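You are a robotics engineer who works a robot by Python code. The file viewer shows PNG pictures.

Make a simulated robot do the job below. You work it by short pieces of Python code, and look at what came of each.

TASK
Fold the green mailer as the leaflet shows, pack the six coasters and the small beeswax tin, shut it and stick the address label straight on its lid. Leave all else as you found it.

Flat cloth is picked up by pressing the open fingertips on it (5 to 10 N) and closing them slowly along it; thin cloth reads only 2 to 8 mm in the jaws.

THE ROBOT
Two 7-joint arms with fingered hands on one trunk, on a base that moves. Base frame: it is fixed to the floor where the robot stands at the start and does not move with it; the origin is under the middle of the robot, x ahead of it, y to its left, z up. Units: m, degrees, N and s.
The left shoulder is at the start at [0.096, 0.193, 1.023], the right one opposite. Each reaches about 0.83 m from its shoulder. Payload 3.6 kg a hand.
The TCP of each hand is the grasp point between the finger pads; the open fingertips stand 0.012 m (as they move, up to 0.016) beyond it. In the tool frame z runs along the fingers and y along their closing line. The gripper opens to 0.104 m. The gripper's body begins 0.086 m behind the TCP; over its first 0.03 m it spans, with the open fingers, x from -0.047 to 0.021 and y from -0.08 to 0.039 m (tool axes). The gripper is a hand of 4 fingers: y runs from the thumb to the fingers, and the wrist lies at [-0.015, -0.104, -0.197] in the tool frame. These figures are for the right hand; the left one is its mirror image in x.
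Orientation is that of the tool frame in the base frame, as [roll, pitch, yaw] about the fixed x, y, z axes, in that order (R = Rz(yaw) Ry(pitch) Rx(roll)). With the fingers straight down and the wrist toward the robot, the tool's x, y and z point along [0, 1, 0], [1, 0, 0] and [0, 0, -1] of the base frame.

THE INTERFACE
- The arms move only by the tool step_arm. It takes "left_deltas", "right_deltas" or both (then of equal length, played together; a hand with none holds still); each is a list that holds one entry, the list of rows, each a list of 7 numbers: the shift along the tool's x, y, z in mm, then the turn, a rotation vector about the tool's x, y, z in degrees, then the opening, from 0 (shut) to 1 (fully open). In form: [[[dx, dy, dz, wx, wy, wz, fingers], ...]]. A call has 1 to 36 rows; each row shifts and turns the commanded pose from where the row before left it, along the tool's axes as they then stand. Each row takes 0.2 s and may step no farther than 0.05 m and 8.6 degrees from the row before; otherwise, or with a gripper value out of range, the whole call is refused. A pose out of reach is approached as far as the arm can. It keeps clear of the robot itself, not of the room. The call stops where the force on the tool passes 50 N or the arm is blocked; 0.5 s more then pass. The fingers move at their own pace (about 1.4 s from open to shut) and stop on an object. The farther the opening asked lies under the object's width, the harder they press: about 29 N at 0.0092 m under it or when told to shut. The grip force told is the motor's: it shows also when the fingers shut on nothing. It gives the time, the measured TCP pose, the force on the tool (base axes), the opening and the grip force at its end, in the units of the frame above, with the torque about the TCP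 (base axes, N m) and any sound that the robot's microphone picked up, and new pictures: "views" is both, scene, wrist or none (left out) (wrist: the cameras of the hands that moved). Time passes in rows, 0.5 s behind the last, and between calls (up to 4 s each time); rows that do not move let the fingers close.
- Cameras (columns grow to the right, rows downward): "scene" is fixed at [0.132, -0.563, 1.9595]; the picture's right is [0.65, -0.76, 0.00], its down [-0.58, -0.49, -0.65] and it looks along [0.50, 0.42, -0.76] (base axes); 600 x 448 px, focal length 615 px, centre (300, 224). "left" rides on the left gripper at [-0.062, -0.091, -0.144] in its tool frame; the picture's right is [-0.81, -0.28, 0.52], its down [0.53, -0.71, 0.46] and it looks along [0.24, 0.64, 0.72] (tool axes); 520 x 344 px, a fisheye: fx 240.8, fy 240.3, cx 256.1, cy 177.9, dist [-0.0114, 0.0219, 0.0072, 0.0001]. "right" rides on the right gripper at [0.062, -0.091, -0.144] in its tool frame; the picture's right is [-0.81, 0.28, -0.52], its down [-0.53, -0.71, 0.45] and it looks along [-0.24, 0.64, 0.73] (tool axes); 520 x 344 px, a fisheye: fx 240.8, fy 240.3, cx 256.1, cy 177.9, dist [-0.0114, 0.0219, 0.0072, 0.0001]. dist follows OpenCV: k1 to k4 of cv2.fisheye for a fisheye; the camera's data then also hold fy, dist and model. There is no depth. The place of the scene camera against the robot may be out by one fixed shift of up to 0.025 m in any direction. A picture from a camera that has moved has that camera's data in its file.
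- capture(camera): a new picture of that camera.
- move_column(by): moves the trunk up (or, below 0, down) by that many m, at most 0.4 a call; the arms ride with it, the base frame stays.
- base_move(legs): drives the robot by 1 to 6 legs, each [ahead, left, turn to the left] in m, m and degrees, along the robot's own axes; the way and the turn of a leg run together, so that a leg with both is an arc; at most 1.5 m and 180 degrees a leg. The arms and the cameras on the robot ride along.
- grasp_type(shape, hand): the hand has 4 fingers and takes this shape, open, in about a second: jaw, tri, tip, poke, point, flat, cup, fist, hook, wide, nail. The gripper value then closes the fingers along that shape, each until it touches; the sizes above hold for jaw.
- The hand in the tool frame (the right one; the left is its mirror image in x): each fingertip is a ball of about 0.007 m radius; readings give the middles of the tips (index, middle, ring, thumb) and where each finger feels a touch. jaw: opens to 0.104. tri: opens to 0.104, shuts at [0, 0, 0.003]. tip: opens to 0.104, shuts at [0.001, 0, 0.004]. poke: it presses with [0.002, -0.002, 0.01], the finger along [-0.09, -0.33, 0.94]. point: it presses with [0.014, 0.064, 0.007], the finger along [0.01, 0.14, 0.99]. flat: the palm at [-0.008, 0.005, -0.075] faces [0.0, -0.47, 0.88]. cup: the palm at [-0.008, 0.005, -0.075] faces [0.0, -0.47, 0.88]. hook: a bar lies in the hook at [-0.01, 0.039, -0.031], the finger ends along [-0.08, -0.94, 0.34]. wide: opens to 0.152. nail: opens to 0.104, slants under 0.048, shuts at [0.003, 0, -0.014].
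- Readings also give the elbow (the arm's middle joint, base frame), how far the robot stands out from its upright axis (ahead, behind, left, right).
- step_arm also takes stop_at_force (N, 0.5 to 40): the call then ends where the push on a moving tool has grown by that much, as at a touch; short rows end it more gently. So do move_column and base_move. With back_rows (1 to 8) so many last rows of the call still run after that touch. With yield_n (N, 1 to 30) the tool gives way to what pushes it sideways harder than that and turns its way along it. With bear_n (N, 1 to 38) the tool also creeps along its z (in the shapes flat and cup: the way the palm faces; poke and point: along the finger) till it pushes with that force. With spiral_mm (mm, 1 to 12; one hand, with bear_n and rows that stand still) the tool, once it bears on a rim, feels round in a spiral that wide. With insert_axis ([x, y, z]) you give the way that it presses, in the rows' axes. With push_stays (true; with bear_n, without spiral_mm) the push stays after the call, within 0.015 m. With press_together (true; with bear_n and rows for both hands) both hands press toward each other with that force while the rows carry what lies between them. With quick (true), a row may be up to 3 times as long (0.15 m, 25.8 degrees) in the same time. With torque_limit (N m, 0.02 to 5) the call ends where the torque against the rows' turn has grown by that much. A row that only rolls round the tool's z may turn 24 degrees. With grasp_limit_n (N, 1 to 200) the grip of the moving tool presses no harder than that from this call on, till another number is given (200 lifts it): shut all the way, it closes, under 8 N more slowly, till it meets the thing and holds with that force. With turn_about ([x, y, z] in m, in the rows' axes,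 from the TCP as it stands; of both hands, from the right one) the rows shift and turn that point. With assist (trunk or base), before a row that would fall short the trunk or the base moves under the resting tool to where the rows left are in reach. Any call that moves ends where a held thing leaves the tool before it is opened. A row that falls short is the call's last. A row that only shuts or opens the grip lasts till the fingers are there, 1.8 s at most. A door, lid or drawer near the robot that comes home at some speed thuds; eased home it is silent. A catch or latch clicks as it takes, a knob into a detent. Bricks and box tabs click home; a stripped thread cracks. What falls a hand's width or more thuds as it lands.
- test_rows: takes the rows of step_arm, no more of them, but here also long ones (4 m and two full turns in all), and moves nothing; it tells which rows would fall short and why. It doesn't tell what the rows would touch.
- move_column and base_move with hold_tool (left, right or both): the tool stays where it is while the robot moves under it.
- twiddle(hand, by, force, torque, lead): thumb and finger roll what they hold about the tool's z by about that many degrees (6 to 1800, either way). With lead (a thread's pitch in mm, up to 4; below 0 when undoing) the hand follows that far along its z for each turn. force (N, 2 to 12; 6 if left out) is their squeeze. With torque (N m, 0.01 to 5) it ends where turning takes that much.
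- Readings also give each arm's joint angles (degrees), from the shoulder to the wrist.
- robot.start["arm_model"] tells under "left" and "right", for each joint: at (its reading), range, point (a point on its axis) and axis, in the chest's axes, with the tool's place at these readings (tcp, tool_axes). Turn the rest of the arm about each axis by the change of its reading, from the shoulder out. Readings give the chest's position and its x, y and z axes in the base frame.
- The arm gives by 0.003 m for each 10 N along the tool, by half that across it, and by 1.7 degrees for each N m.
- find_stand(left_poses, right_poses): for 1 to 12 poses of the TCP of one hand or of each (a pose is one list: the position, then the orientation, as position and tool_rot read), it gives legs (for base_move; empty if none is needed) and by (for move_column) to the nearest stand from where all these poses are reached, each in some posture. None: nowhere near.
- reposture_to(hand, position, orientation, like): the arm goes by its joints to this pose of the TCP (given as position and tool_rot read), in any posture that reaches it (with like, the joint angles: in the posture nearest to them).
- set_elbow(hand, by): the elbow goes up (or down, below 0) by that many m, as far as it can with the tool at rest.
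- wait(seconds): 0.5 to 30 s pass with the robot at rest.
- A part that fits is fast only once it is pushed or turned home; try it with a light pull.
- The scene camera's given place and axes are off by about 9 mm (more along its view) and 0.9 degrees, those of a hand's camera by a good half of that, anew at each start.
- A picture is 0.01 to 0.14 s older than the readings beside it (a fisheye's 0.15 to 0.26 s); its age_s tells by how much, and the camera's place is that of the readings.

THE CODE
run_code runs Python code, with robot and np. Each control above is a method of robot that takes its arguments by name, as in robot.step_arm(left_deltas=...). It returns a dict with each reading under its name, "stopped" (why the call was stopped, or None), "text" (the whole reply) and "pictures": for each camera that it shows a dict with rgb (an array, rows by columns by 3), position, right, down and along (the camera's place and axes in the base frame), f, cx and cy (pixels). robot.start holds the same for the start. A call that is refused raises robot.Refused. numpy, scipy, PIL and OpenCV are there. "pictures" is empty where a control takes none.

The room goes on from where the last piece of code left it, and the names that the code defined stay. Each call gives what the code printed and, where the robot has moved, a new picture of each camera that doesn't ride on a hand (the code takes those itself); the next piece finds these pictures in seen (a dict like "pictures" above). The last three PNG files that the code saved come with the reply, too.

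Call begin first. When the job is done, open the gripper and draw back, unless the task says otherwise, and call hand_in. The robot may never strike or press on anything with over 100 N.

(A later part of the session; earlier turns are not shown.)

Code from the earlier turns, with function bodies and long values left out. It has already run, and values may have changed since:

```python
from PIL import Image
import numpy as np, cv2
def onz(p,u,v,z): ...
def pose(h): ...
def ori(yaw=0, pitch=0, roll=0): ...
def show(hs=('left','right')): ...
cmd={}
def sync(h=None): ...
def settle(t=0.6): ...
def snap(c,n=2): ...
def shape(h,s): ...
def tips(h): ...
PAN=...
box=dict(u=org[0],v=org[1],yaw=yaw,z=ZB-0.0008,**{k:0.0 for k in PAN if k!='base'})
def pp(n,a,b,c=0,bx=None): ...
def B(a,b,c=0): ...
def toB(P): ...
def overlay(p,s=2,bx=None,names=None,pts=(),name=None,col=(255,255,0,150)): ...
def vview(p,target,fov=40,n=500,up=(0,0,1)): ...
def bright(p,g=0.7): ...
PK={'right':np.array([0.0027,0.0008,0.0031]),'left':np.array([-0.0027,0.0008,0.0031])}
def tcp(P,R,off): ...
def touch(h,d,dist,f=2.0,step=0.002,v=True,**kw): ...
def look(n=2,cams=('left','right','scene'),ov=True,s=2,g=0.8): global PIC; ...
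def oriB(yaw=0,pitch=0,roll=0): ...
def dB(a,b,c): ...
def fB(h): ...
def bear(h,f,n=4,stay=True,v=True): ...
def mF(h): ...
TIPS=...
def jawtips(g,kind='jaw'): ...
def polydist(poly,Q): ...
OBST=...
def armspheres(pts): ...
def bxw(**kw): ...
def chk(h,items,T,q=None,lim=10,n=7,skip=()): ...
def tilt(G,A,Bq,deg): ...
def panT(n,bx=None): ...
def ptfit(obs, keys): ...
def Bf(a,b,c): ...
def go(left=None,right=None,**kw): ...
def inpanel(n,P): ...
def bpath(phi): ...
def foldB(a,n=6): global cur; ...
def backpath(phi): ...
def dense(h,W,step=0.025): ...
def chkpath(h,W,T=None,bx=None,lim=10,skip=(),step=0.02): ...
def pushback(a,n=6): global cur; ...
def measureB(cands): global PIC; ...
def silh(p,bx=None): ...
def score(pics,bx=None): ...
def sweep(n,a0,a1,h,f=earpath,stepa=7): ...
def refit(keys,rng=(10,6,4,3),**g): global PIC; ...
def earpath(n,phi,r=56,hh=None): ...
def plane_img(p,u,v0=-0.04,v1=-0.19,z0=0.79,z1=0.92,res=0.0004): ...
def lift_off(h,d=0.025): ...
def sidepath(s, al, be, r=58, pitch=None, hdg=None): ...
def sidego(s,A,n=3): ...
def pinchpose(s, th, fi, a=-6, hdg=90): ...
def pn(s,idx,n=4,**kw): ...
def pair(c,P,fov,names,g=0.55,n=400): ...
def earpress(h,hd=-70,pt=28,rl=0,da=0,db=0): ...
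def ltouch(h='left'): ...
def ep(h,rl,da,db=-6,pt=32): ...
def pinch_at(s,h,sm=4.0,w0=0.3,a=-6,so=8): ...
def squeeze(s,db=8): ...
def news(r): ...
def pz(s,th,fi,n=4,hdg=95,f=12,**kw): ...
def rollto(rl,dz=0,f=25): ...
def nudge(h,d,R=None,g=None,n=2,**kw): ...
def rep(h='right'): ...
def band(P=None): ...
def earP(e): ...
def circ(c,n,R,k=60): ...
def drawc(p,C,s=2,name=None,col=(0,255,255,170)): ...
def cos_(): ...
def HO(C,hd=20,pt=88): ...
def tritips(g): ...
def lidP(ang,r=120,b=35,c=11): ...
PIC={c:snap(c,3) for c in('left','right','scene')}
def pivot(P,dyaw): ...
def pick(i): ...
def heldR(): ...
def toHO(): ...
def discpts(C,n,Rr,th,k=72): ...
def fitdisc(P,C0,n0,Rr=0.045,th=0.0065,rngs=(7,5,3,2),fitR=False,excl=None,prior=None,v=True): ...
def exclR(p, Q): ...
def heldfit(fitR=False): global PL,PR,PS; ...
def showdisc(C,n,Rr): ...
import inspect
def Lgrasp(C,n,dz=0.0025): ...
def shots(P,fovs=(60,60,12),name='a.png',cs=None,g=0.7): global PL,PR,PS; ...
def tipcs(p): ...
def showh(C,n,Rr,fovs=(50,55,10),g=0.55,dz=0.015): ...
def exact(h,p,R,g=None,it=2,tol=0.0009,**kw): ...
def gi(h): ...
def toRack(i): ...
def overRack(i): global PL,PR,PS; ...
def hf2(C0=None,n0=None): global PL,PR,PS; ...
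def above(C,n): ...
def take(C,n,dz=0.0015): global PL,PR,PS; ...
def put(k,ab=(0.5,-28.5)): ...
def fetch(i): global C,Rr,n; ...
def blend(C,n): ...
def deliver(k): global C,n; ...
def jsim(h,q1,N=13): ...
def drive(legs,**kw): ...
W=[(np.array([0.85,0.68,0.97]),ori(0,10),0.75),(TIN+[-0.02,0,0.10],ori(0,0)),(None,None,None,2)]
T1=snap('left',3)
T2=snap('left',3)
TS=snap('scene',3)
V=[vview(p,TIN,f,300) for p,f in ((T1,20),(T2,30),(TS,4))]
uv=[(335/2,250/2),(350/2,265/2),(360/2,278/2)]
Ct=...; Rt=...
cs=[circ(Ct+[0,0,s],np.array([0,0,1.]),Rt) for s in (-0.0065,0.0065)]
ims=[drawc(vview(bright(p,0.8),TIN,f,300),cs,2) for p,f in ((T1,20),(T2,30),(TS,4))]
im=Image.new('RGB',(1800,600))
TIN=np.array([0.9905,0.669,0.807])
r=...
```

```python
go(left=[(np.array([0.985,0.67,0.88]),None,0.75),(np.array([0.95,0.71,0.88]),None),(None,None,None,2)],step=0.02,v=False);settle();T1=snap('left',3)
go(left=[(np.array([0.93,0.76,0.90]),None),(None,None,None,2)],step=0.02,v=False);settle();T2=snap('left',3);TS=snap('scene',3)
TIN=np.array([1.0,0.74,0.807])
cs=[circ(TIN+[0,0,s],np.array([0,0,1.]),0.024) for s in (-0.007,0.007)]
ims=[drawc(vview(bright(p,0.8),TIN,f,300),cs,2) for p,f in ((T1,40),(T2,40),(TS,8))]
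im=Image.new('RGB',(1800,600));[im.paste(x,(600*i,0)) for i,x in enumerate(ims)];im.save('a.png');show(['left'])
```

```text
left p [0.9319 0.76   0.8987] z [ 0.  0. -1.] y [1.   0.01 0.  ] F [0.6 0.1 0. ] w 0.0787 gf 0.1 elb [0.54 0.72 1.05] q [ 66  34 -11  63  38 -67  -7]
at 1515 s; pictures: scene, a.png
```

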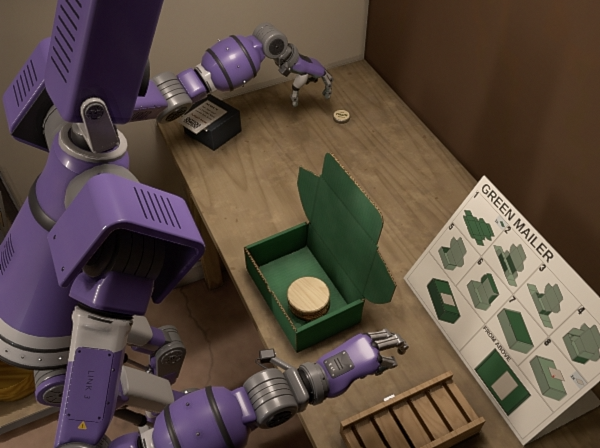

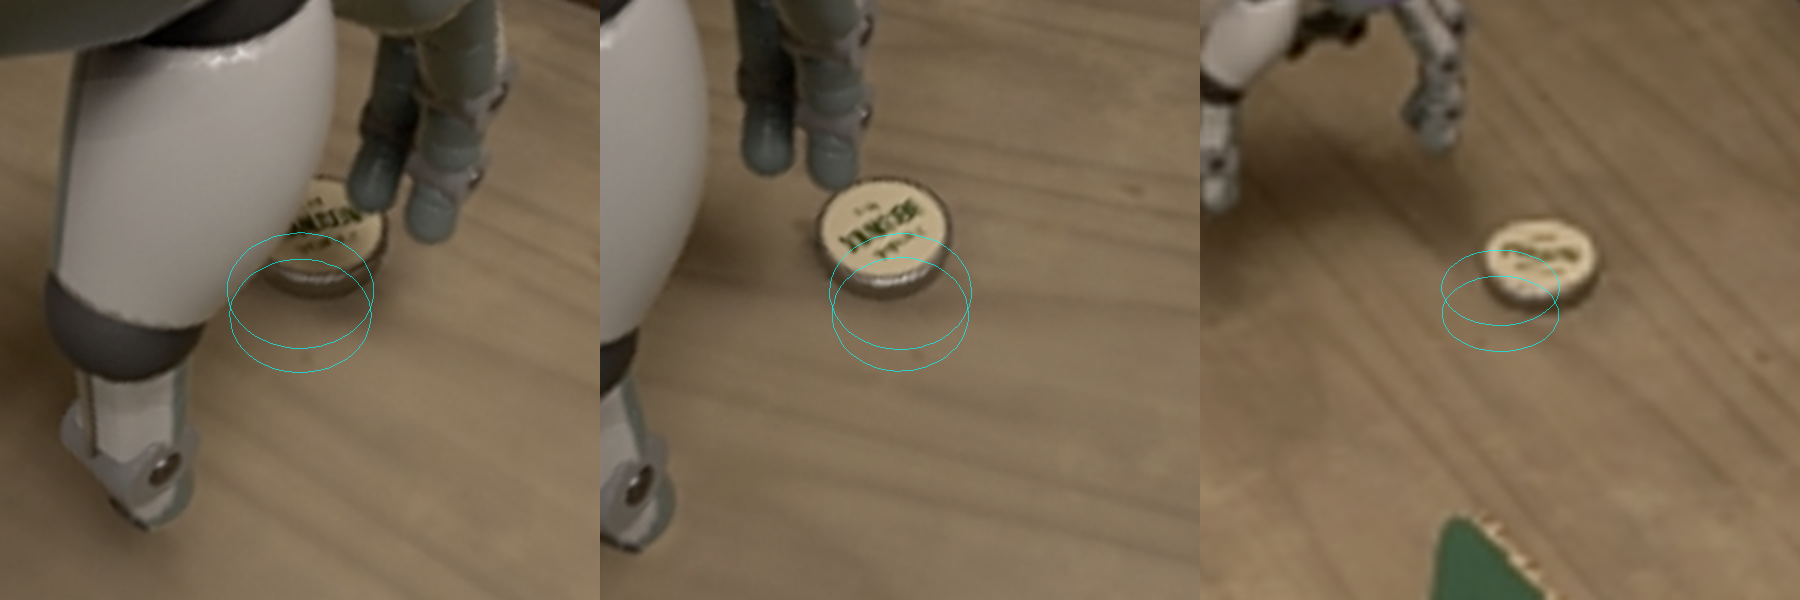

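```python
V=[vview(p,TIN,f,300) for p,f in ((T2,40),(TS,8))]
print([onz(v,*x,0.814).round(4) for v,x in zip(V,[(284/2,228/2),(341/2,257/2)])])
TIN=onz(V[0],284/2,228/2,0.814);TIN[2]=0.807
OBST.pop('tin',None)
W=[(np.array([TIN[0]-0.025,TIN[1]-0.01,0.86]),ori(0,0),0.68),(None,None,None,2)]
chkpath('left',W+[(TIN+[0,0,0.007],None)],lim=5);r=go(left=W+[(TIN+[0,0,0.007],None)],test=True)
```

```text
[array([1.0238, 0.7528, 0.814 ]), array([1.024 , 0.7489, 0.814 ])]
n 10 ikerr 33 elb v 0.65..0.72 [ 85  20 -14  11  38 -33 -26] [(1, 9, 'table/indextip'), (2, 9, 'table/middletip'), (3, 9, 'table/thumbtip')]
left hand would fall short: row 3, 6, 7 (row 3: the arm is stretched; short by 0.006 m and 0.0 degrees; the last pose is in reach with the trunk moved by -0.1 m; with assist the robot looks for a place from which the rows are in reach)
left fingertips at the last pose, as now bent (base frame): [[1.282, 0.233, 0.81], [1.29, 0.249, 0.81], [1.248, 0.286, 0.87], [1.202, 0.28, 0.811]]
at 1515 s; pictures: scene
```

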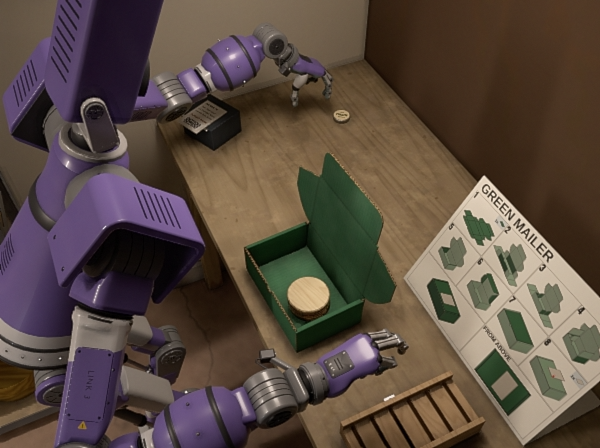

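```python
drive([[0.05,0,0]],stop_at_force=8)
W=[(np.array([TIN[0]-0.03,TIN[1]+0.0,0.865]),ori(15,0),0.68),(None,None,None,2)]
chkpath('left',W+[(TIN+[0,0,0.007],None)],lim=25);r=go(left=W+[(TIN+[0,0,0.007],None)],test=True)
go(left=W,step=0.015,v=False);settle();T1=snap('left',3)
print(exact('left',np.array([TIN[0],TIN[1],0.838]),ori(15,0))[1]);settle();T2=snap('left',3);TS=snap('scene',3)
cs=[circ(TIN+[0,0,s],np.array([0,0,1.]),0.024) for s in (-0.007,0.007)]
ims=[drawc(vview(bright(p,0.8),TIN,f,300),cs+tipcs(p),2) for p,f in ((T1,40),(T2,40),(TS,7))]
im=Image.new('RGB',(1800,600));[im.paste(x,(600*i,0)) for i,x in enumerate(ims)];im.save('a.png');show(['left'])
```

```text
[0.3409 0.3665] [0.4622, 0.1921, -24.3] [0.714, 0.26, 0.467, 0.478]
left p [0.9817 0.7605 0.899 ] z [ 0.  0. -1.] y [1.   0.01 0.  ] F [-0.3  0.5 -0.9] w 0.0787 gf 0.1 elb [0.6  0.73 1.05] q [ 66  34 -11  63  38 -67  -7]
right p [ 0.7437 -0.0386  0.9924] z [ 0.71  0.   -0.71] y [0.71 0.   0.71] F [-0.  -0.2  0.6] w 0.0508 gf 0.1 elb [ 0.24 -0.03  1.04] q [-22  36  38 130  53 -15  -2]
n 7 ikerr 0 elb v 0.67..0.71 [ 75  23 -15  32  23 -47   4] [(1, 6, 'table/indextip'), (2, 6, 'table/middletip'), (3, 6, 'table/thumbtip'), (9, 6, 'table/index'), (10, 6, 'table/middle'), (12, 6, 'table/thumb')]
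every row is in reach
left fingertips at the last pose, as now bent (base frame): [[1.288, 0.244, 0.81], [1.291, 0.262, 0.81], [1.241, 0.286, 0.87], [1.198, 0.268, 0.811]]
[0.1652 1.6615 0.2   ]
left p [1.0238 0.7544 0.8382] z [ 0. -0. -1.] y [0.97 0.26 0.  ] F [-0.8 -0.4  0.3] w 0.0726 gf 0.2 elb [0.64 0.68 1.07] q [ 74  24 -14  38  23 -52   5]
at 1522 s; pictures: scene, a.png
```

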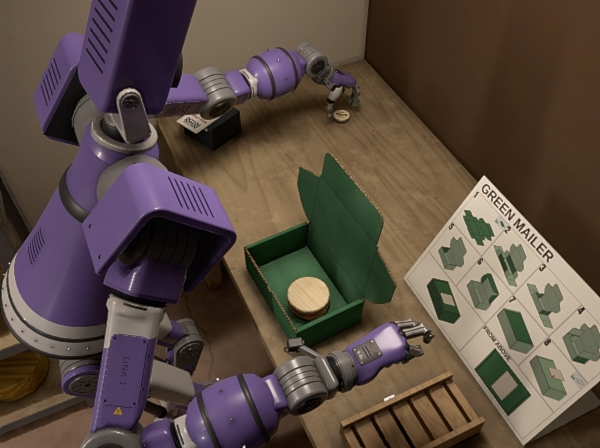

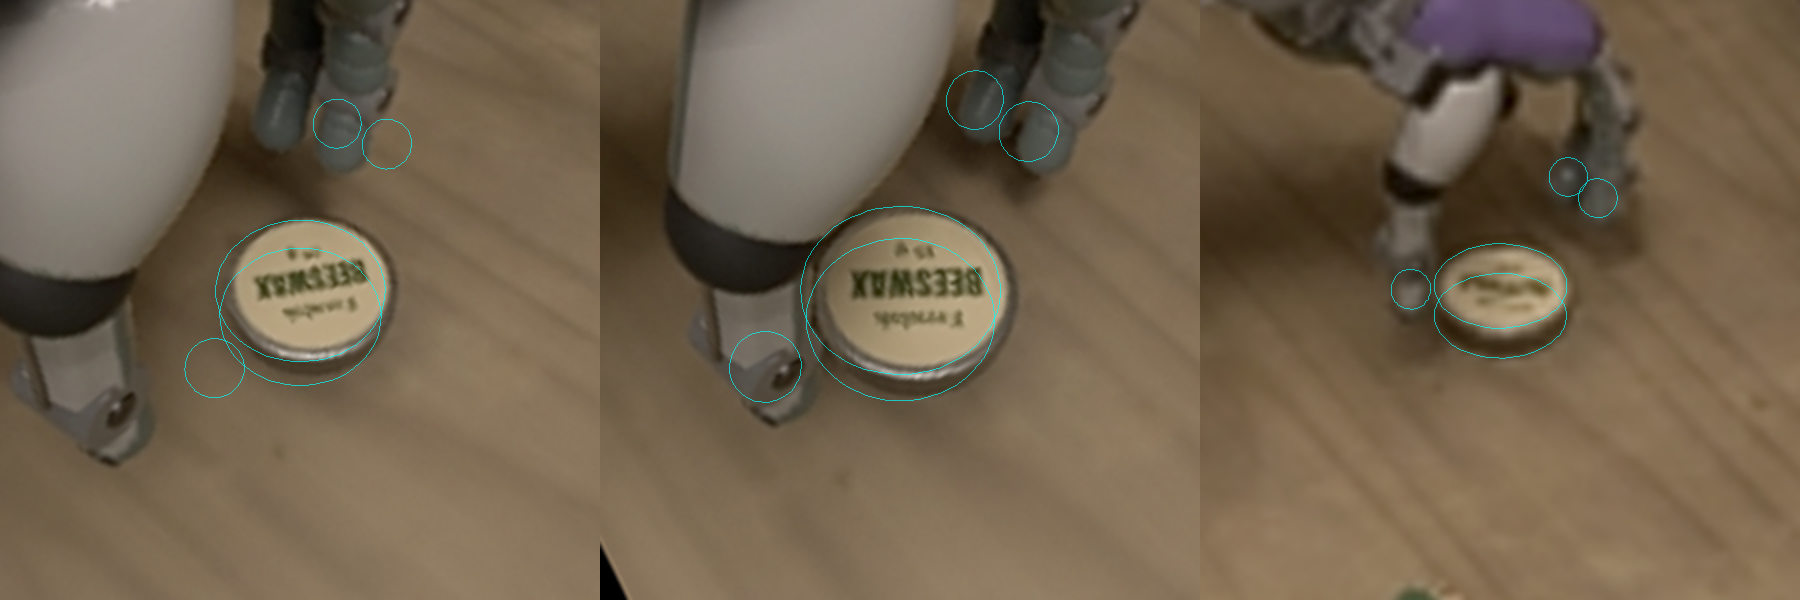

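```python
Pt=np.array([TIN[0]+0.0008,TIN[1]-0.0005,0.8148])
r=go(left=[(Pt+[0,0,0.002],None),(None,None,None,2)],step=0.004,v=False,stop_at_force=3);news(r)
print(exact('left',Pt,ori(15,0))[1]);gi('left')
r=go(left=[(None,None,0.52,4),(None,None,None,3)],v=False,grasp_limit_n=5);news(r);gi('left')
shots(TIN,fovs=(20,36,6),cs=cs)
```

```text
[-0.0461  1.111  -0.2   ]
left w 72.6 gf 0.1 F [ 0.5 -0.5 -0.1] [[-7.7, 42.4, 3.9], [8.4, 43.2, 3.7], [0.0, -42.9, 2.8]] None
left w 54.7 gf 0.2 F [-0.4  0.3  0.2] [[-8.4, 34.5, 3.5], [8.6, 34.8, 4.0], [-0.1, -35.5, 3.1]] None
at 1529 s; pictures: scene, a.png
```

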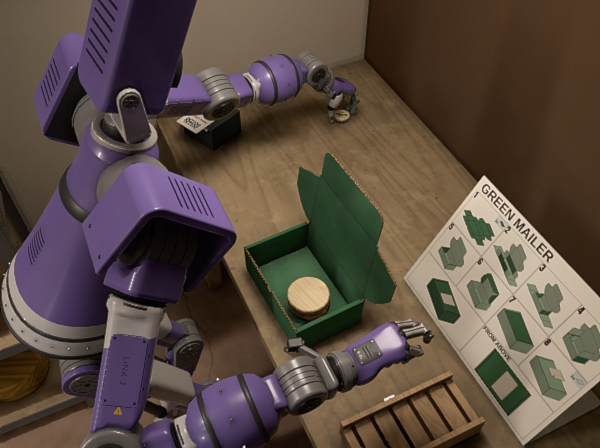

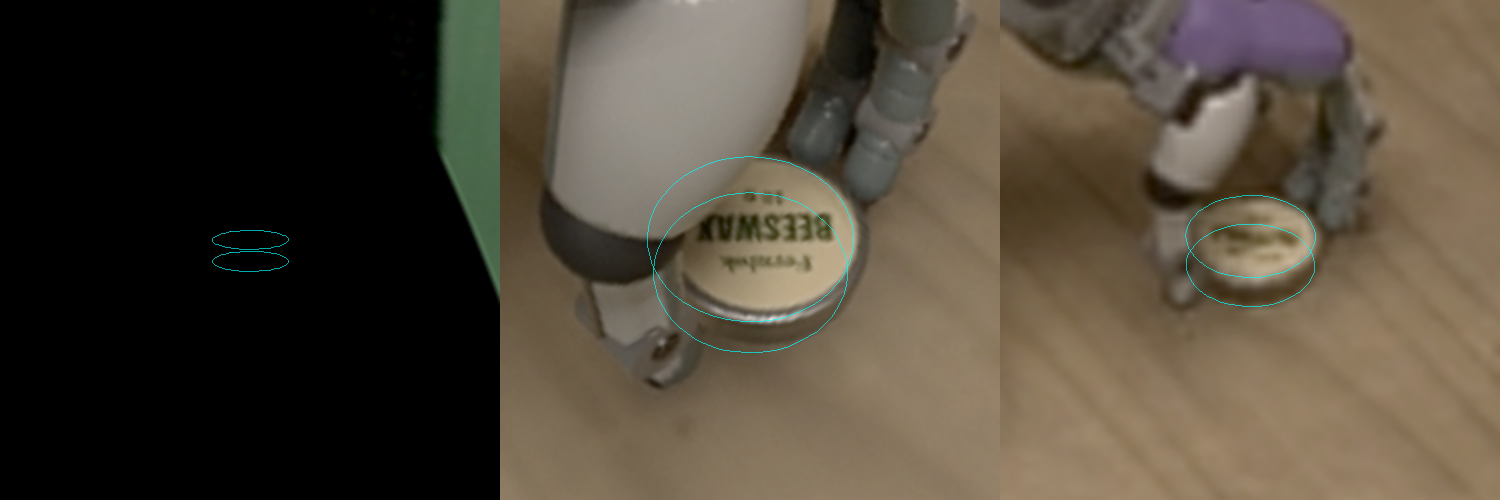

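```python
for g in (0.44,0.385):
    r=go(left=[(None,None,g,4),(None,None,None,3)],v=False,grasp_limit_n=5);news(r);gi('left')
shots(TIN,fovs=(20,36,6),cs=cs)
```

```text
left w 45.4 gf 0.8 F [-0.4  1.2  0.1] [[-8.4, 30.7, 4.1], [8.8, 30.4, 3.9], [0.3, -30.4, 3.2]] [[-0.006, 0.0239, 0.0054], [0.0082, 0.0234, 0.0042], None, [-0.0001, -0.023, 0.0037]]
left w 44.1 gf 4.6 F [ 0.5 -0.8  0.3] [[-8.4, 30.7, 4.1], [9.7, 29.8, 4.0], [0.3, -28.8, 2.9]] [[-0.0063, 0.0247, 0.004], [0.0084, 0.0252, 0.0039], None, [0.0002, -0.0242, 0.0038]]
at 1533 s; pictures: scene, a.png
```

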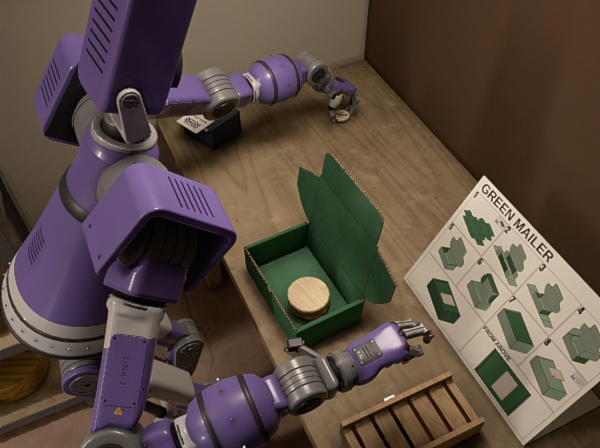

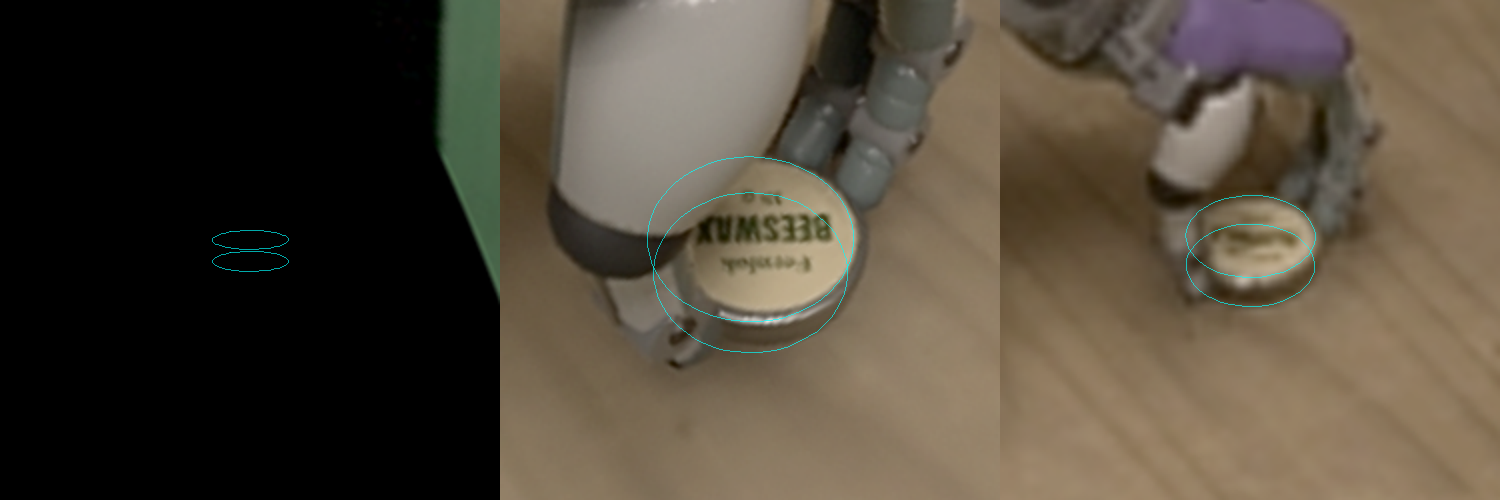

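```python
r=go(left=[(cmd['left'][0]+[0,0,0.015],None),(None,None,None,5)],step=0.004,v=False);news(r);gi('left')
t=r.get('left_touch')
if t and all(t[k] for k in (0,1,3)):
    W=[(np.array([0.90,0.68,0.85]),ori(-5,0)),(np.array([0.80,0.64,0.90]),ori(-30,0)),(None,None,None,3)]
    chkpath('left',W,lim=30)
    r=go(left=W,step=0.015,ang=4,v=False);news(r);gi('left');show(['left'])
shots(pose('left')[0],fovs=(20,45,8))
```

```text
left w 44.1 gf 4.2 F [ 0.4 -0.7 -0.3] [[-8.4, 30.7, 4.1], [9.7, 29.8, 4.0], [0.3, -28.8, 2.9]] [[-0.0065, 0.0251, 0.0038], [0.0077, 0.0244, 0.0032], None, [-0.0002, -0.0229, 0.0033]]
n 17 ikerr 0 elb v 0.69..0.78 [ 30  47  -4 114  57 -73  -9] [(20, 0, 'table/indextip'), (20, 0, 'table/middletip'), (21, 0, 'table/thumbtip'), (28, 0, 'table/index'), (28, 0, 'table/middle'), (30, 0, 'table/thumb')]
left w 44.1 gf 4.7 F [0.4 0.6 0.3] [[-8.4, 30.7, 4.1], [9.7, 29.8, 4.0], [0.3, -28.8, 2.9]] [[-0.0063, 0.0247, 0.0036], [0.0091, 0.0247, 0.0038], None, [0.0008, -0.0229, 0.0038]]
left p [0.7987 0.6407 0.8988] z [-0.    0.01 -1.  ] y [ 0.87 -0.5  -0.01] F [0.4 0.6 0.3] w 0.0441 gf 4.7 elb [0.45 0.78 1.01] q [ 30  47  -4 114  57 -74  -9]
at 1540 s; pictures: scene, a.png
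```

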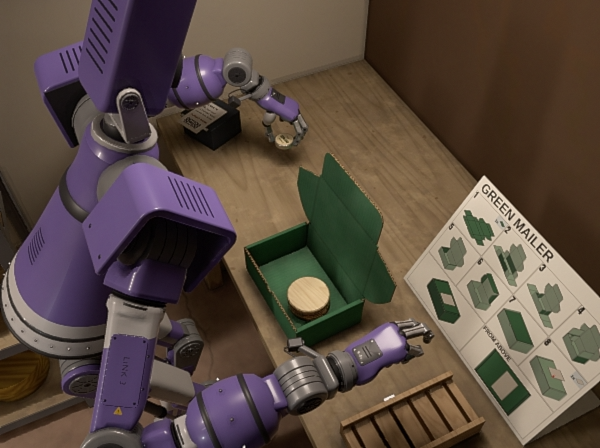

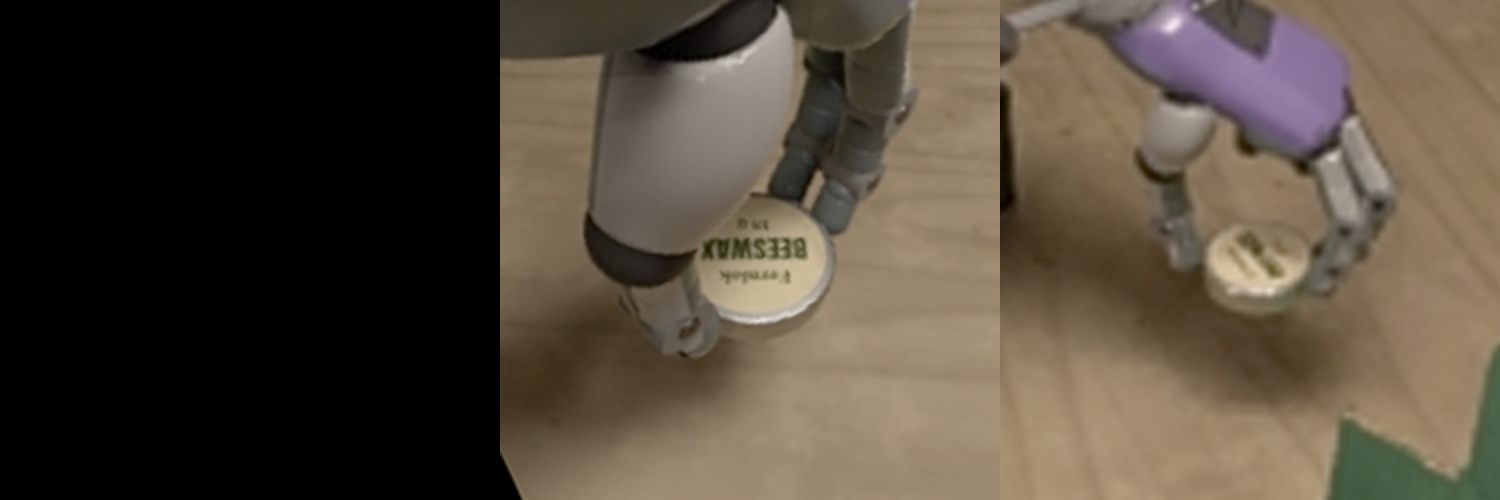

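```python
drive([[-0.13,-0.11,0]]);r=go(left=[(None,None,None,2)],v=False);gi('left')
def stackobs():
    c=B(0,-29,0)*1000;OBST['stack']=([(c[0]+47*np.cos(t),c[1]+47*np.sin(t)) for t in np.linspace(0,2*np.pi,17)[:-1]],801+42)
stackobs()
for hd in (-20,-35,-50):
    W=[(np.array([0.655,0.47,0.945]),ori(hd,0)),(B(0,58,135),None),(B(0,58,16),None)]
    chkpath('left',W,T=tritips(0.6),lim=30)
```

```text
[0.2162 0.2533] [0.3018, 0.1408, -24.6] [0.524, 0.26, 0.496, 0.478]
left p [0.6733 0.5285 0.8988] z [-0.    0.01 -1.  ] y [ 0.87 -0.5  -0.01] F [ 0.2  0.3 -0.3] w 0.0433 gf 5.2 elb [0.33 0.67 1.02] q [ 30  47  -4 114  57 -74  -9]
right p [ 0.6173 -0.151   0.9926] z [ 0.71  0.   -0.71] y [0.71 0.   0.71] F [ 0.3 -0.3  0. ] w 0.0508 gf 0.1 elb [ 0.12 -0.14  1.04] q [-22  36  38 130  53 -15  -2]
left w 43.3 gf 5.2 F [ 0.6 -0.7 -0.1] [[-8.2, 28.6, 3.5], [7.8, 29.8, 4.0], [0.3, -28.8, 2.9]] [[-0.0047, 0.0256, 0.0054], [0.0065, 0.0243, 0.0047], None, [-0.0003, -0.0227, 0.0047]]
n 19 ikerr 0 elb v 0.54..0.67 [ 38  23 -38 113  14 -75  24] [(4, 18, 'base/indextip'), (4, 18, 'base/middletip'), (5, 18, 'base/thumbtip'), (5, 18, 'table/middletip'), (6, 18, 'table/indextip'), (7, 18, 'table/thumbtip'), (11, 17, 'B/middle'), (12, 18, 'base/index')]
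n 19 ikerr 0 elb v 0.56..0.67 [ 39  25 -36 110  27 -71   7] [(4, 18, 'base/indextip'), (4, 18, 'base/middletip'), (5, 18, 'base/thumbtip'), (5, 18, 'stack/index'), (5, 18, 'table/middletip'), (6, 18, 'table/indextip'), (7, 17, 'stack/indextip'), (7, 18, 'table/thumbtip')]
n 19 ikerr 0 elb v 0.57..0.67 [ 42  26 -35 106  40 -69 -11] [(-5, 18, 'stack/index'), (0, 17, 'stack/indextip'), (4, 18, 'base/indextip'), (4, 18, 'base/middletip'), (5, 18, 'base/thumbtip'), (5, 18, 'table/middletip'), (6, 18, 'table/indextip'), (7, 18, 'table/thumbtip')]
at 1543 s; pictures: scene
```

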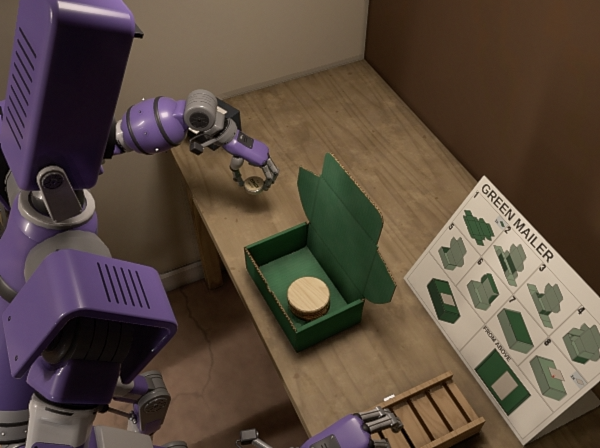

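```python
W=[(np.array([0.655,0.47,0.945]),ori(-18,0)),(B(-2,60,135),None),(B(-2,60,30),None),(None,None,None,2)]
chkpath('left',W+[(B(-2,60,16),None)],T=tritips(0.6),lim=25,skip=('base','table'))
r=go(left=W,step=0.012,ang=4,v=False,stop_at_force=5);news(r);gi('left')
if not r['stopped']:
    r=touch('left',[0,0,-1],0.018,f=2.5,step=0.0012,v=False);r2=go(left=[(None,None,None,3)],v=False);gi('left');print(bool(r['stopped']),toB(pose('left')[0]))
shots(pose('left')[0],fovs=(30,50,12))
```

```text
n 21 ikerr 0 elb v 0.54..0.67 [ 38  23 -38 113  12 -76  26] [(13, 16, 'B/middle'), (13, 16, 'lid/middle'), (18, 17, 'eFL/ring'), (18, 20, 'iL/palm'), (18, 20, 'tL/palm'), (19, 16, 'iL/ring'), (19, 16, 'stack/indextip'), (19, 16, 'tL/ring')]
left w 44.3 gf 5.0 F [-1.1 -0.1 -0.2] [[-8.6, 29.0, 3.6], [7.8, 29.8, 4.0], [-1.3, -28.7, 2.7]] [[-0.0064, 0.0233, 0.0042], [0.0071, 0.0252, 0.004], None, [-0.0001, -0.023, 0.0042]]
left w 44.3 gf 5.3 F [-0.2 -0.8  0.9] [[-8.6, 29.0, 3.6], [7.8, 29.8, 4.0], [-1.3, -28.7, 2.7]] [[-0.0064, 0.0236, 0.0043], [0.0068, 0.0257, 0.0036], None, [0.0003, -0.0234, 0.0031]]
True [-1.9524 61.378  16.6   ]
at 1562 s; pictures: scene, a.png
```

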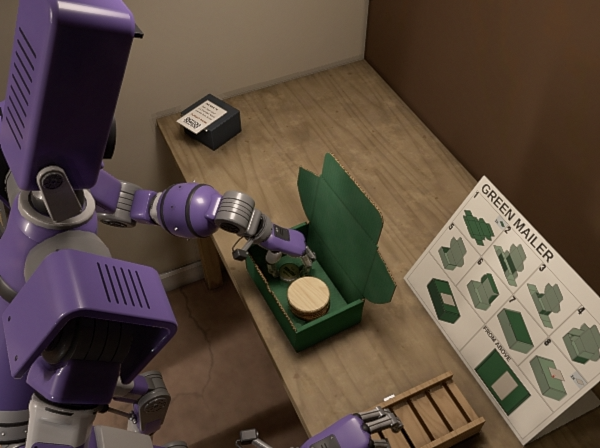

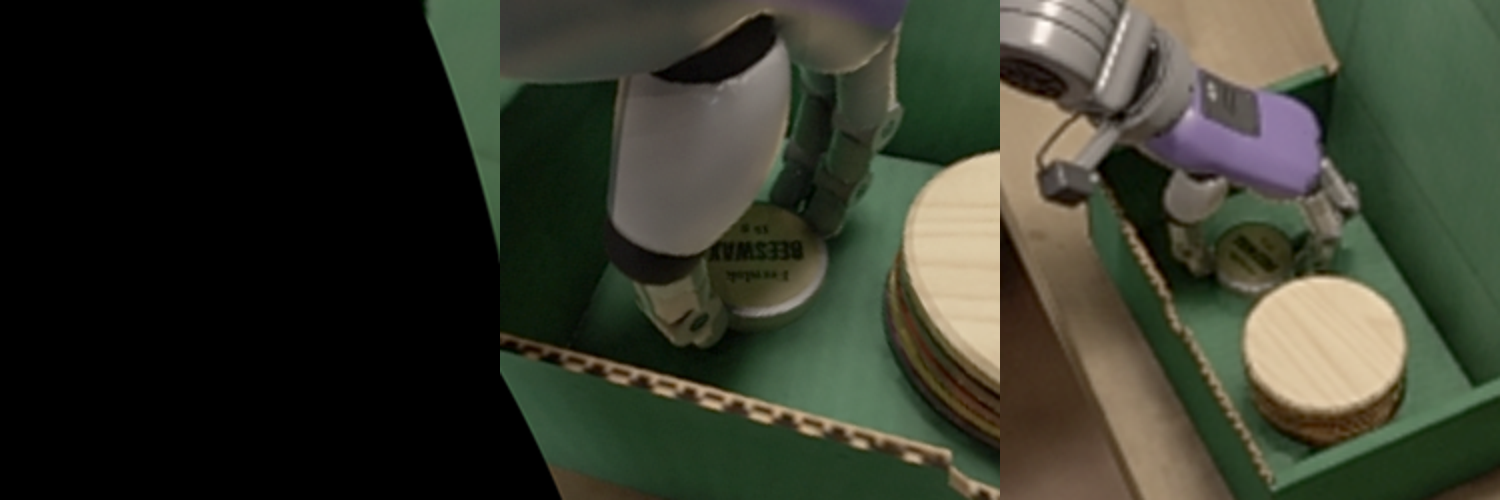

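```python
r=go(left=[(None,None,0.56,3),(None,None,None,3)],v=False);news(r);gi('left')
r=go(left=[(B(-2,60,100),None),(B(-30,90,150),ori(-35,0)),(None,None,None,2)],step=0.012,v=False,stop_at_force=4);news(r)
refit(['u','v','yaw','lid','tuck','wL','wR']);print(box)
for c in ('left',): overlay(bright(PIC[c],0.8),2,name='left.png',col=(255,255,0,110))
S=snap('scene',6)
Image.fromarray(vview(S,np.array([0.97,0.0,0.9]),26,1000)['rgb'].clip(0,255).astype(np.uint8)).save('b.png')
print({k:(v[2] if k in('lid','tuck','wL','wR','F') else None) for k,v in PAN.items() if k in('lid','tuck','wL','wR','F')})
```

```text
left w 57.2 gf 0.1 F [ 0.2 -0.8 -0.1] [[-8.8, 34.6, 4.8], [7.5, 35.8, 4.0], [0.0, -37.2, 3.4]] None
fit {'u': 0.6729, 'v': 0.2505, 'yaw': 3.9, 'lid': -10.8, 'tuck': 5.1, 'wL': 0.4, 'wR': -1.0} n 322 med 0.33 {'lid': 21, 'tuck': 46, 'wL': 15, 'wR': 13}
{'u': 0.6729279419112112, 'v': 0.2504962864540378, 'yaw': 3.891566341694552, 'z': 0.801, 'F': 90, 'B': 90, 'lid': -10.836799969033457, 'tuck': 5.0965994870489, 'wL': 0.37887651061255795, 'wR': -0.9975946796838637, 'eBL': 90.32720948578135, 'eBR': 90, 'eFL': 92.31178795550964, 'eFR': 90, 'sL': 90, 'tL': 90, 'iL': 90, 'sR': 90.47570319318541, 'tR': 90, 'iR': 90, 'roll': 0, 'pit': 0}
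{'F': [(-76, -117.5), (-157, -117.5), (-157, -11), (-147, 0), (-157, 11), (-157, 117.5), (-76, 117.5)], 'lid': [(157.5, -110), (306, -110), (306, 110), (157.5, 110)], 'tuck': [(306, -105), (365, -105), (378, -99), (383, -87), (383, 87), (378, 99), (365, 105), (306, 105)], 'wL': [(160, 110), (299, 110), (275, 182), (240, 182), (222, 180), (200, 169), (181, 153), (167, 132)], 'wR': [(160, -110), (299, -110), (275, -182), (240, -182), (222, -180), (200, -169), (181, -153), (167, -132)]}
at 1571 s; pictures: scene, left.png, b.png
```

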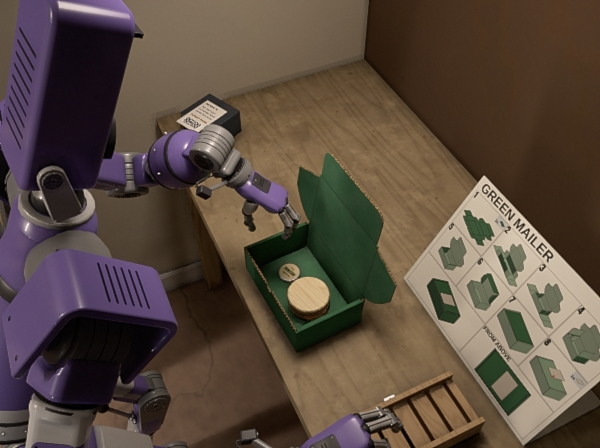

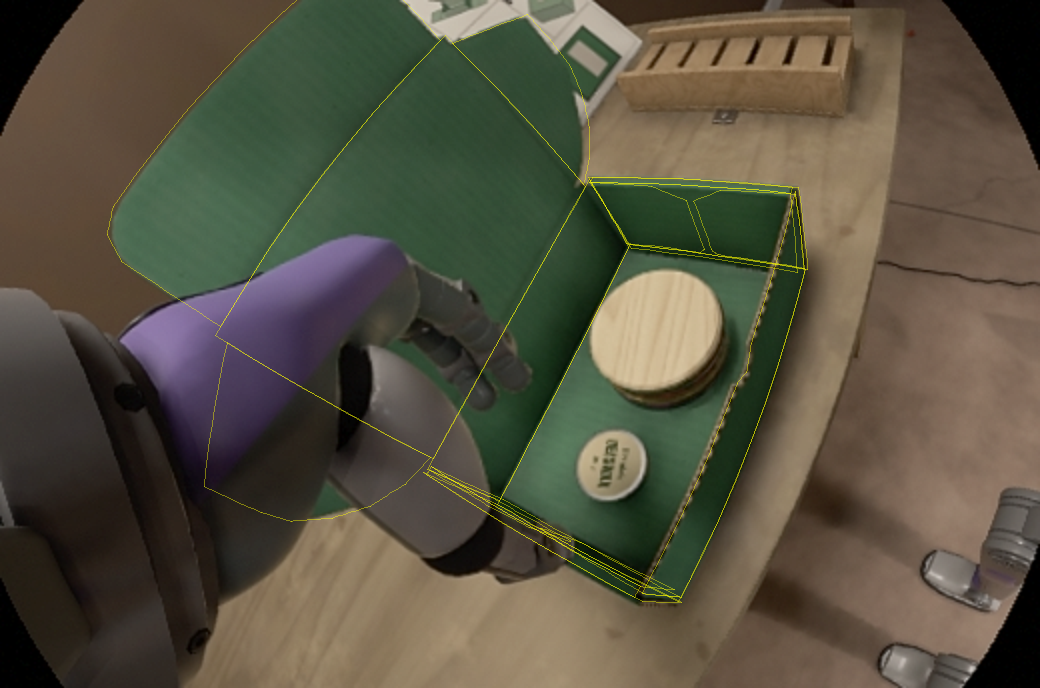

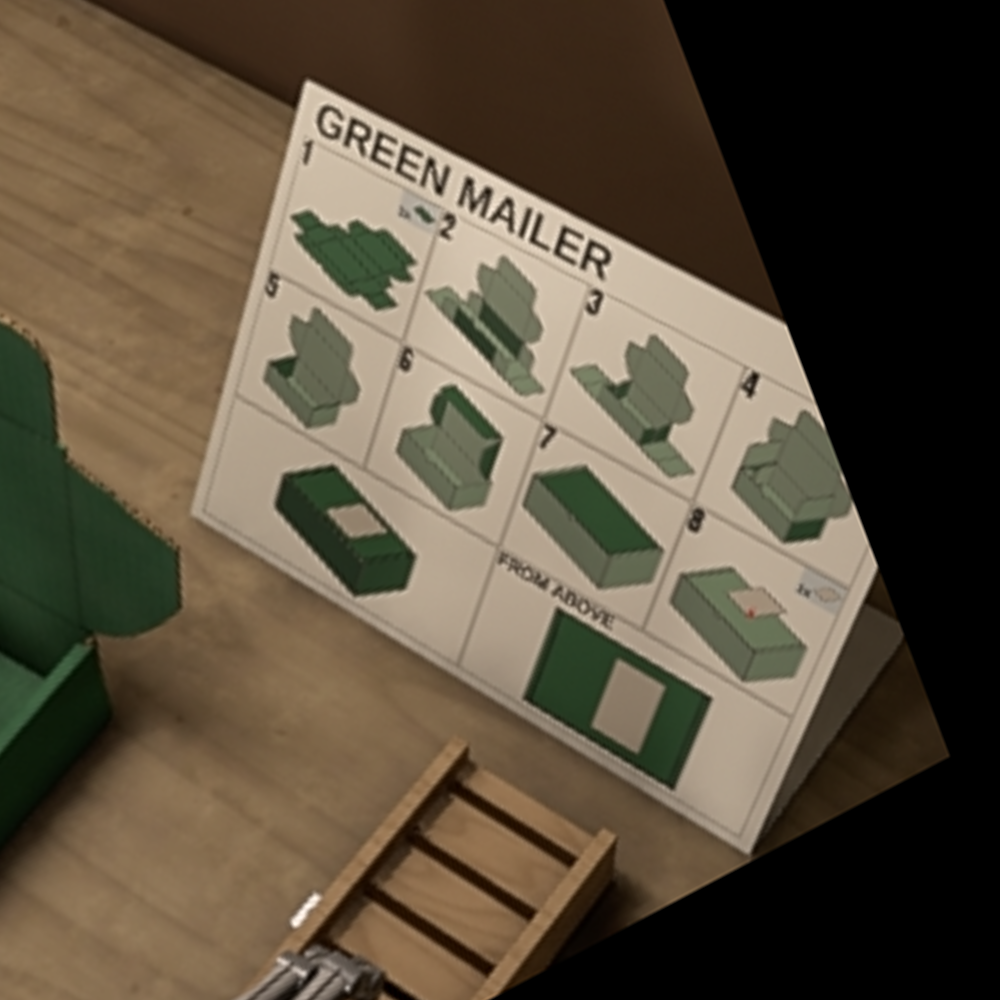

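```python
stackobs()
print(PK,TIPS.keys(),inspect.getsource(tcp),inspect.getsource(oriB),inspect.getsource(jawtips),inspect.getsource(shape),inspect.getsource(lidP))
def lidof(ph): return np.interp(ph,[-20,0,15,33,50,70,90,125],[-11,-11,-4,2,1,-5,-10,-12])
def wingpose(h,ph,r=53,hh=66,hd=75,pt=50,lid=None):
    s=-1 if h=='right' else 1;w='wR' if h=='right' else 'wL'
    bx=bxw(**{w:ph,'lid':lidof(ph) if lid is None else lid})
    P=pp(w,157.5+hh,s*(110+r),-8.5,bx);R=oriB(-s*hd,pt)
    return tcp(P,R,PK[h]),R,bx
for hd,pt in ((80,50),(70,45)):
    print(hd,pt);chk('right',[(ph,*wingpose('right',ph,hd=hd,pt=pt)) for ph in (-20,0,30,60,90,125)],TIPS['poke'],lim=12)
for hd,pt in ((-45,20),(-60,25)):
    chk('left',[(l,B(-10,-15,52),oriB(hd,pt),bxw(wR=128,lid=l)) for l in (-11,5)],jawtips(0),lim=30)
```

```text
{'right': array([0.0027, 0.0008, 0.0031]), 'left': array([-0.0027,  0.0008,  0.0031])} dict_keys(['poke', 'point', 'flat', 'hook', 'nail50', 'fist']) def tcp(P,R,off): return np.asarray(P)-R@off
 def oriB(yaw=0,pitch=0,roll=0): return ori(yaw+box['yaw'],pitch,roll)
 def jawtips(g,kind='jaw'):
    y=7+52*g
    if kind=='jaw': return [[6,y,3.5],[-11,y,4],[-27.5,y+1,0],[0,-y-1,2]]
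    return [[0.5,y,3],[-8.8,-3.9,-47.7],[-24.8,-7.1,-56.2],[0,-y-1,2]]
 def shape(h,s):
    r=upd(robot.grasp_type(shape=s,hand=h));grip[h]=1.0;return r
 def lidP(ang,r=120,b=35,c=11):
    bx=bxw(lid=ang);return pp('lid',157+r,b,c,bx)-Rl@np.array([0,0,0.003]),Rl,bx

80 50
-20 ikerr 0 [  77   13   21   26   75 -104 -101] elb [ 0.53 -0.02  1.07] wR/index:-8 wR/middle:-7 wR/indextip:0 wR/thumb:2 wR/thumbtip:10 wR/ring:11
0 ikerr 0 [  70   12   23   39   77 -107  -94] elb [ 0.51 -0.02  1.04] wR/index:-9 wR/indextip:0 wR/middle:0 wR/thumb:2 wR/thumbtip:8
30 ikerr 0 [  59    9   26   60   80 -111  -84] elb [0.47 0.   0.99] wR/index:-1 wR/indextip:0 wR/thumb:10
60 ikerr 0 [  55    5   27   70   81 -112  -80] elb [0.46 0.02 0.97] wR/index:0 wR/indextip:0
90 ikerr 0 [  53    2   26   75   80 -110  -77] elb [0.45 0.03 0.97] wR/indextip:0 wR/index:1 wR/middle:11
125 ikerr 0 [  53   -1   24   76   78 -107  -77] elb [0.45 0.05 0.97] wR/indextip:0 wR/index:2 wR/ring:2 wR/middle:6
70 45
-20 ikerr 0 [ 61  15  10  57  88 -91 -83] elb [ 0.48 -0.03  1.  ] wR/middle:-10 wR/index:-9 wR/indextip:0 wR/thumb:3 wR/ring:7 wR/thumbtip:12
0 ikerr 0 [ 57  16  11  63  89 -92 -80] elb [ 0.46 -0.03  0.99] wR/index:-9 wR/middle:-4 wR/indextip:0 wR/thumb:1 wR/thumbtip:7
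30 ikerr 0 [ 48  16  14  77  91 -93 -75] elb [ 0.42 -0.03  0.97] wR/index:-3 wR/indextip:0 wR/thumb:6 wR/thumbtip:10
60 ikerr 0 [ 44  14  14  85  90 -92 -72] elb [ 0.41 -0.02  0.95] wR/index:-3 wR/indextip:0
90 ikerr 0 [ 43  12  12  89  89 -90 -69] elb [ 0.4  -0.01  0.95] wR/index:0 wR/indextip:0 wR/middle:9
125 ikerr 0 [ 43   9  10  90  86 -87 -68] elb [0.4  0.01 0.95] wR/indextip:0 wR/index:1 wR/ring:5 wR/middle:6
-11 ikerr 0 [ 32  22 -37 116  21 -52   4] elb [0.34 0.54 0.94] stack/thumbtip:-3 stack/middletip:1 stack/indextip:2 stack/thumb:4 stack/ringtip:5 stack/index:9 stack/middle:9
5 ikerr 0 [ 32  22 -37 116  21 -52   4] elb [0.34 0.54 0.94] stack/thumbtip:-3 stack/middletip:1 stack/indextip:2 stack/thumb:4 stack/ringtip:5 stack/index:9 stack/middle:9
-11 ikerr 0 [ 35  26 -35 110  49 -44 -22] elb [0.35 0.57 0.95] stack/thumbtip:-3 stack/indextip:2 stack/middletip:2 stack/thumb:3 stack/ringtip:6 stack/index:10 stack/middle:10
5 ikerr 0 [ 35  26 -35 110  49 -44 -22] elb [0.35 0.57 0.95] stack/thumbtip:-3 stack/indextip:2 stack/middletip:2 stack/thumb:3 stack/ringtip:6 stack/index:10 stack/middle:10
at 1571 s; pictures: none, as the robot has not moved
```

```python
shape('left','jaw');shape('right','poke');settle();sync()
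r=go(left=[(None,None,0.08,4),(None,None,None,3)],v=False,grasp_limit_n=200)
RA=oriB(-50,15)
W=[(B(-12,-18,110),RA),(B(-8,-22,66),None),(None,None,None,2)]
chkpath('left',W,lim=25)
r=go(left=W,step=0.015,v=False,stop_at_force=5);news(r)
r=touch('left',[0,0,-1],0.02,f=3,step=0.002,v=False);print(bool(r['stopped']),toB(pose('left')[0]))
p0,R0,_=wingpose('right',-30,hd=75,pt=52)
WRr=[(np.array([0.70,-0.10,0.99]),oriB(45,50)),(p0+dB(0,-55,10),R0),(p0,R0),(None,None,None,2)]
chkpath('right',WRr,T=TIPS['poke'],lim=25);r=go(right=WRr,test=True)
```

```text
n 11 ikerr 0 elb v 0.54..0.58 [ 39  21 -38 115  28 -60   1] [(10, 8, 'stack/thumbtip'), (16, 8, 'stack/indextip'), (16, 8, 'stack/middletip'), (17, 8, 'stack/thumb'), (19, 8, 'stack/ringtip'), (23, 8, 'stack/middle'), (24, 8, 'stack/index')]
True [ -6.9675 -20.4439  58.7   ]
n 20 ikerr 32 elb v -0.25..-0.11 [-63 144  29  64  54  68  39] [(-1, 17, 'wR/index'), (7, 17, 'wR/palm'), (8, 17, 'wR/thumbtip'), (9, 17, 'wR/thumb'), (17, 17, 'wR/middle'), (24, 15, 'wR/indextip')]
every row is in reach
right fingertips at the last pose, as now bent (base frame): [[0.777, -0.237, 0.94], [0.762, -0.277, 0.967], [0.77, -0.293, 0.97], [0.753, -0.264, 0.964]]
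at 1587 s; pictures: scene
```

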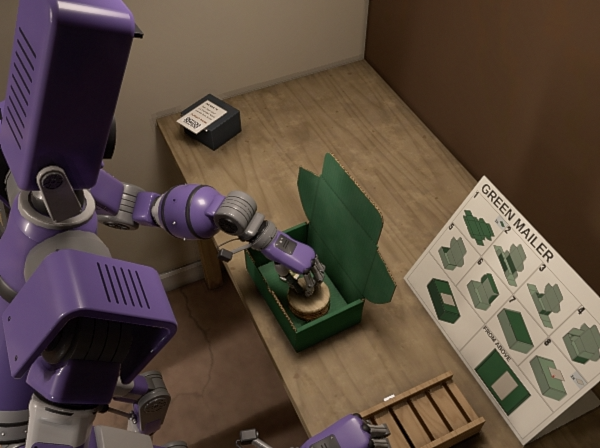

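```python
p0,R0,_=wingpose('right',-36,hd=75,pt=52)
WRr=[(np.array([0.68,-0.12,0.97]),oriB(10,15)),(np.array([0.76,-0.04,0.96]),oriB(55,30)),(p0+dB(0,-55,8),R0),(p0,R0),(None,None,None,2)]
chkpath('right',WRr,T=TIPS['poke'],lim=25)
r=go(right=WRr[:3]+[(None,None,None,2)],step=0.02,ang=6)
```

```text
n 21 ikerr 4 elb v -0.25..-0.05 [ 72  22 -16  33 115 -89 -99] [(2, 18, 'wR/index'), (5, 18, 'wR/palm'), (12, 18, 'wR/thumbtip'), (13, 18, 'wR/thumb'), (21, 18, 'wR/middle')]
right p [0.8112 0.0486 0.9491] z [ 0.17  0.76 -0.63] y [0.13 0.62 0.78] F [-0.5 -1.  -0.3] w 0.0 gf 0.1 elb [ 0.54 -0.06  1.1 ] q [  82   24  -22   13  118  -97 -108]
  err right [-3.2177 -4.6568 -0.2092] 1.5
!! ['right hand out of reach, approached as far as the arm can: row 20 (row 20: the arm is stretched; short by 0.006 m and 2.0 degrees)']
at 1592 s; pictures: scene
```

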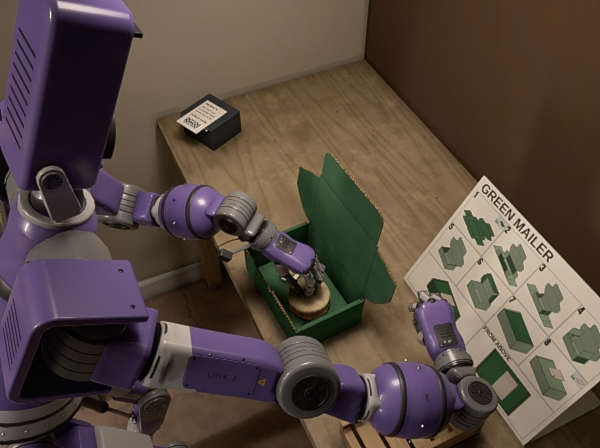

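```python
sync('right');r=go(right=[(p0,R0),(None,None,None,2)],step=0.012,v=False,stop_at_force=3);news(r)
bear('left',14)
def sweep(h,phs,f=9,**kw):
    W=[wingpose(h,ph,**kw)[:2] for ph in phs]+[(None,None,None,3)]
    r=go(**{h:W},step=0.005,v=False,stop_at_force=f);news(r)
    print('F',mF(h).round(1) if h+'_mean force' in r else fB(h),'other',fB('left' if h=='right' else 'right').round(1),'tip',toB(tips(h)[0]).round(1),r.get(h+'_touch'))
sweep('right',range(-30,36,5),hd=75,pt=52)
refit(['lid','wR','tuck','u','v','yaw'],wR=33,lid=-2);look()
```

```text
bear left [-3.   2.8 13.7] None [ -8.  -22.2  57.7]
F [ 1.6 -1.7  0.1] other [ 0.2  0.2 14.1] tip [  51.  -156.1  149.6] [[0.0069, 0.0019, 0.005], None, None, None]
fit {'lid': 13.6, 'wR': 15.5, 'tuck': 1.7, 'u': 0.6716, 'v': 0.2507, 'yaw': 3.7} n 336 med 0.58 {'lid': 44, 'wR': 38, 'tuck': 20}
at 1603 s; pictures: scene, left.png, right.png, scene.png
```

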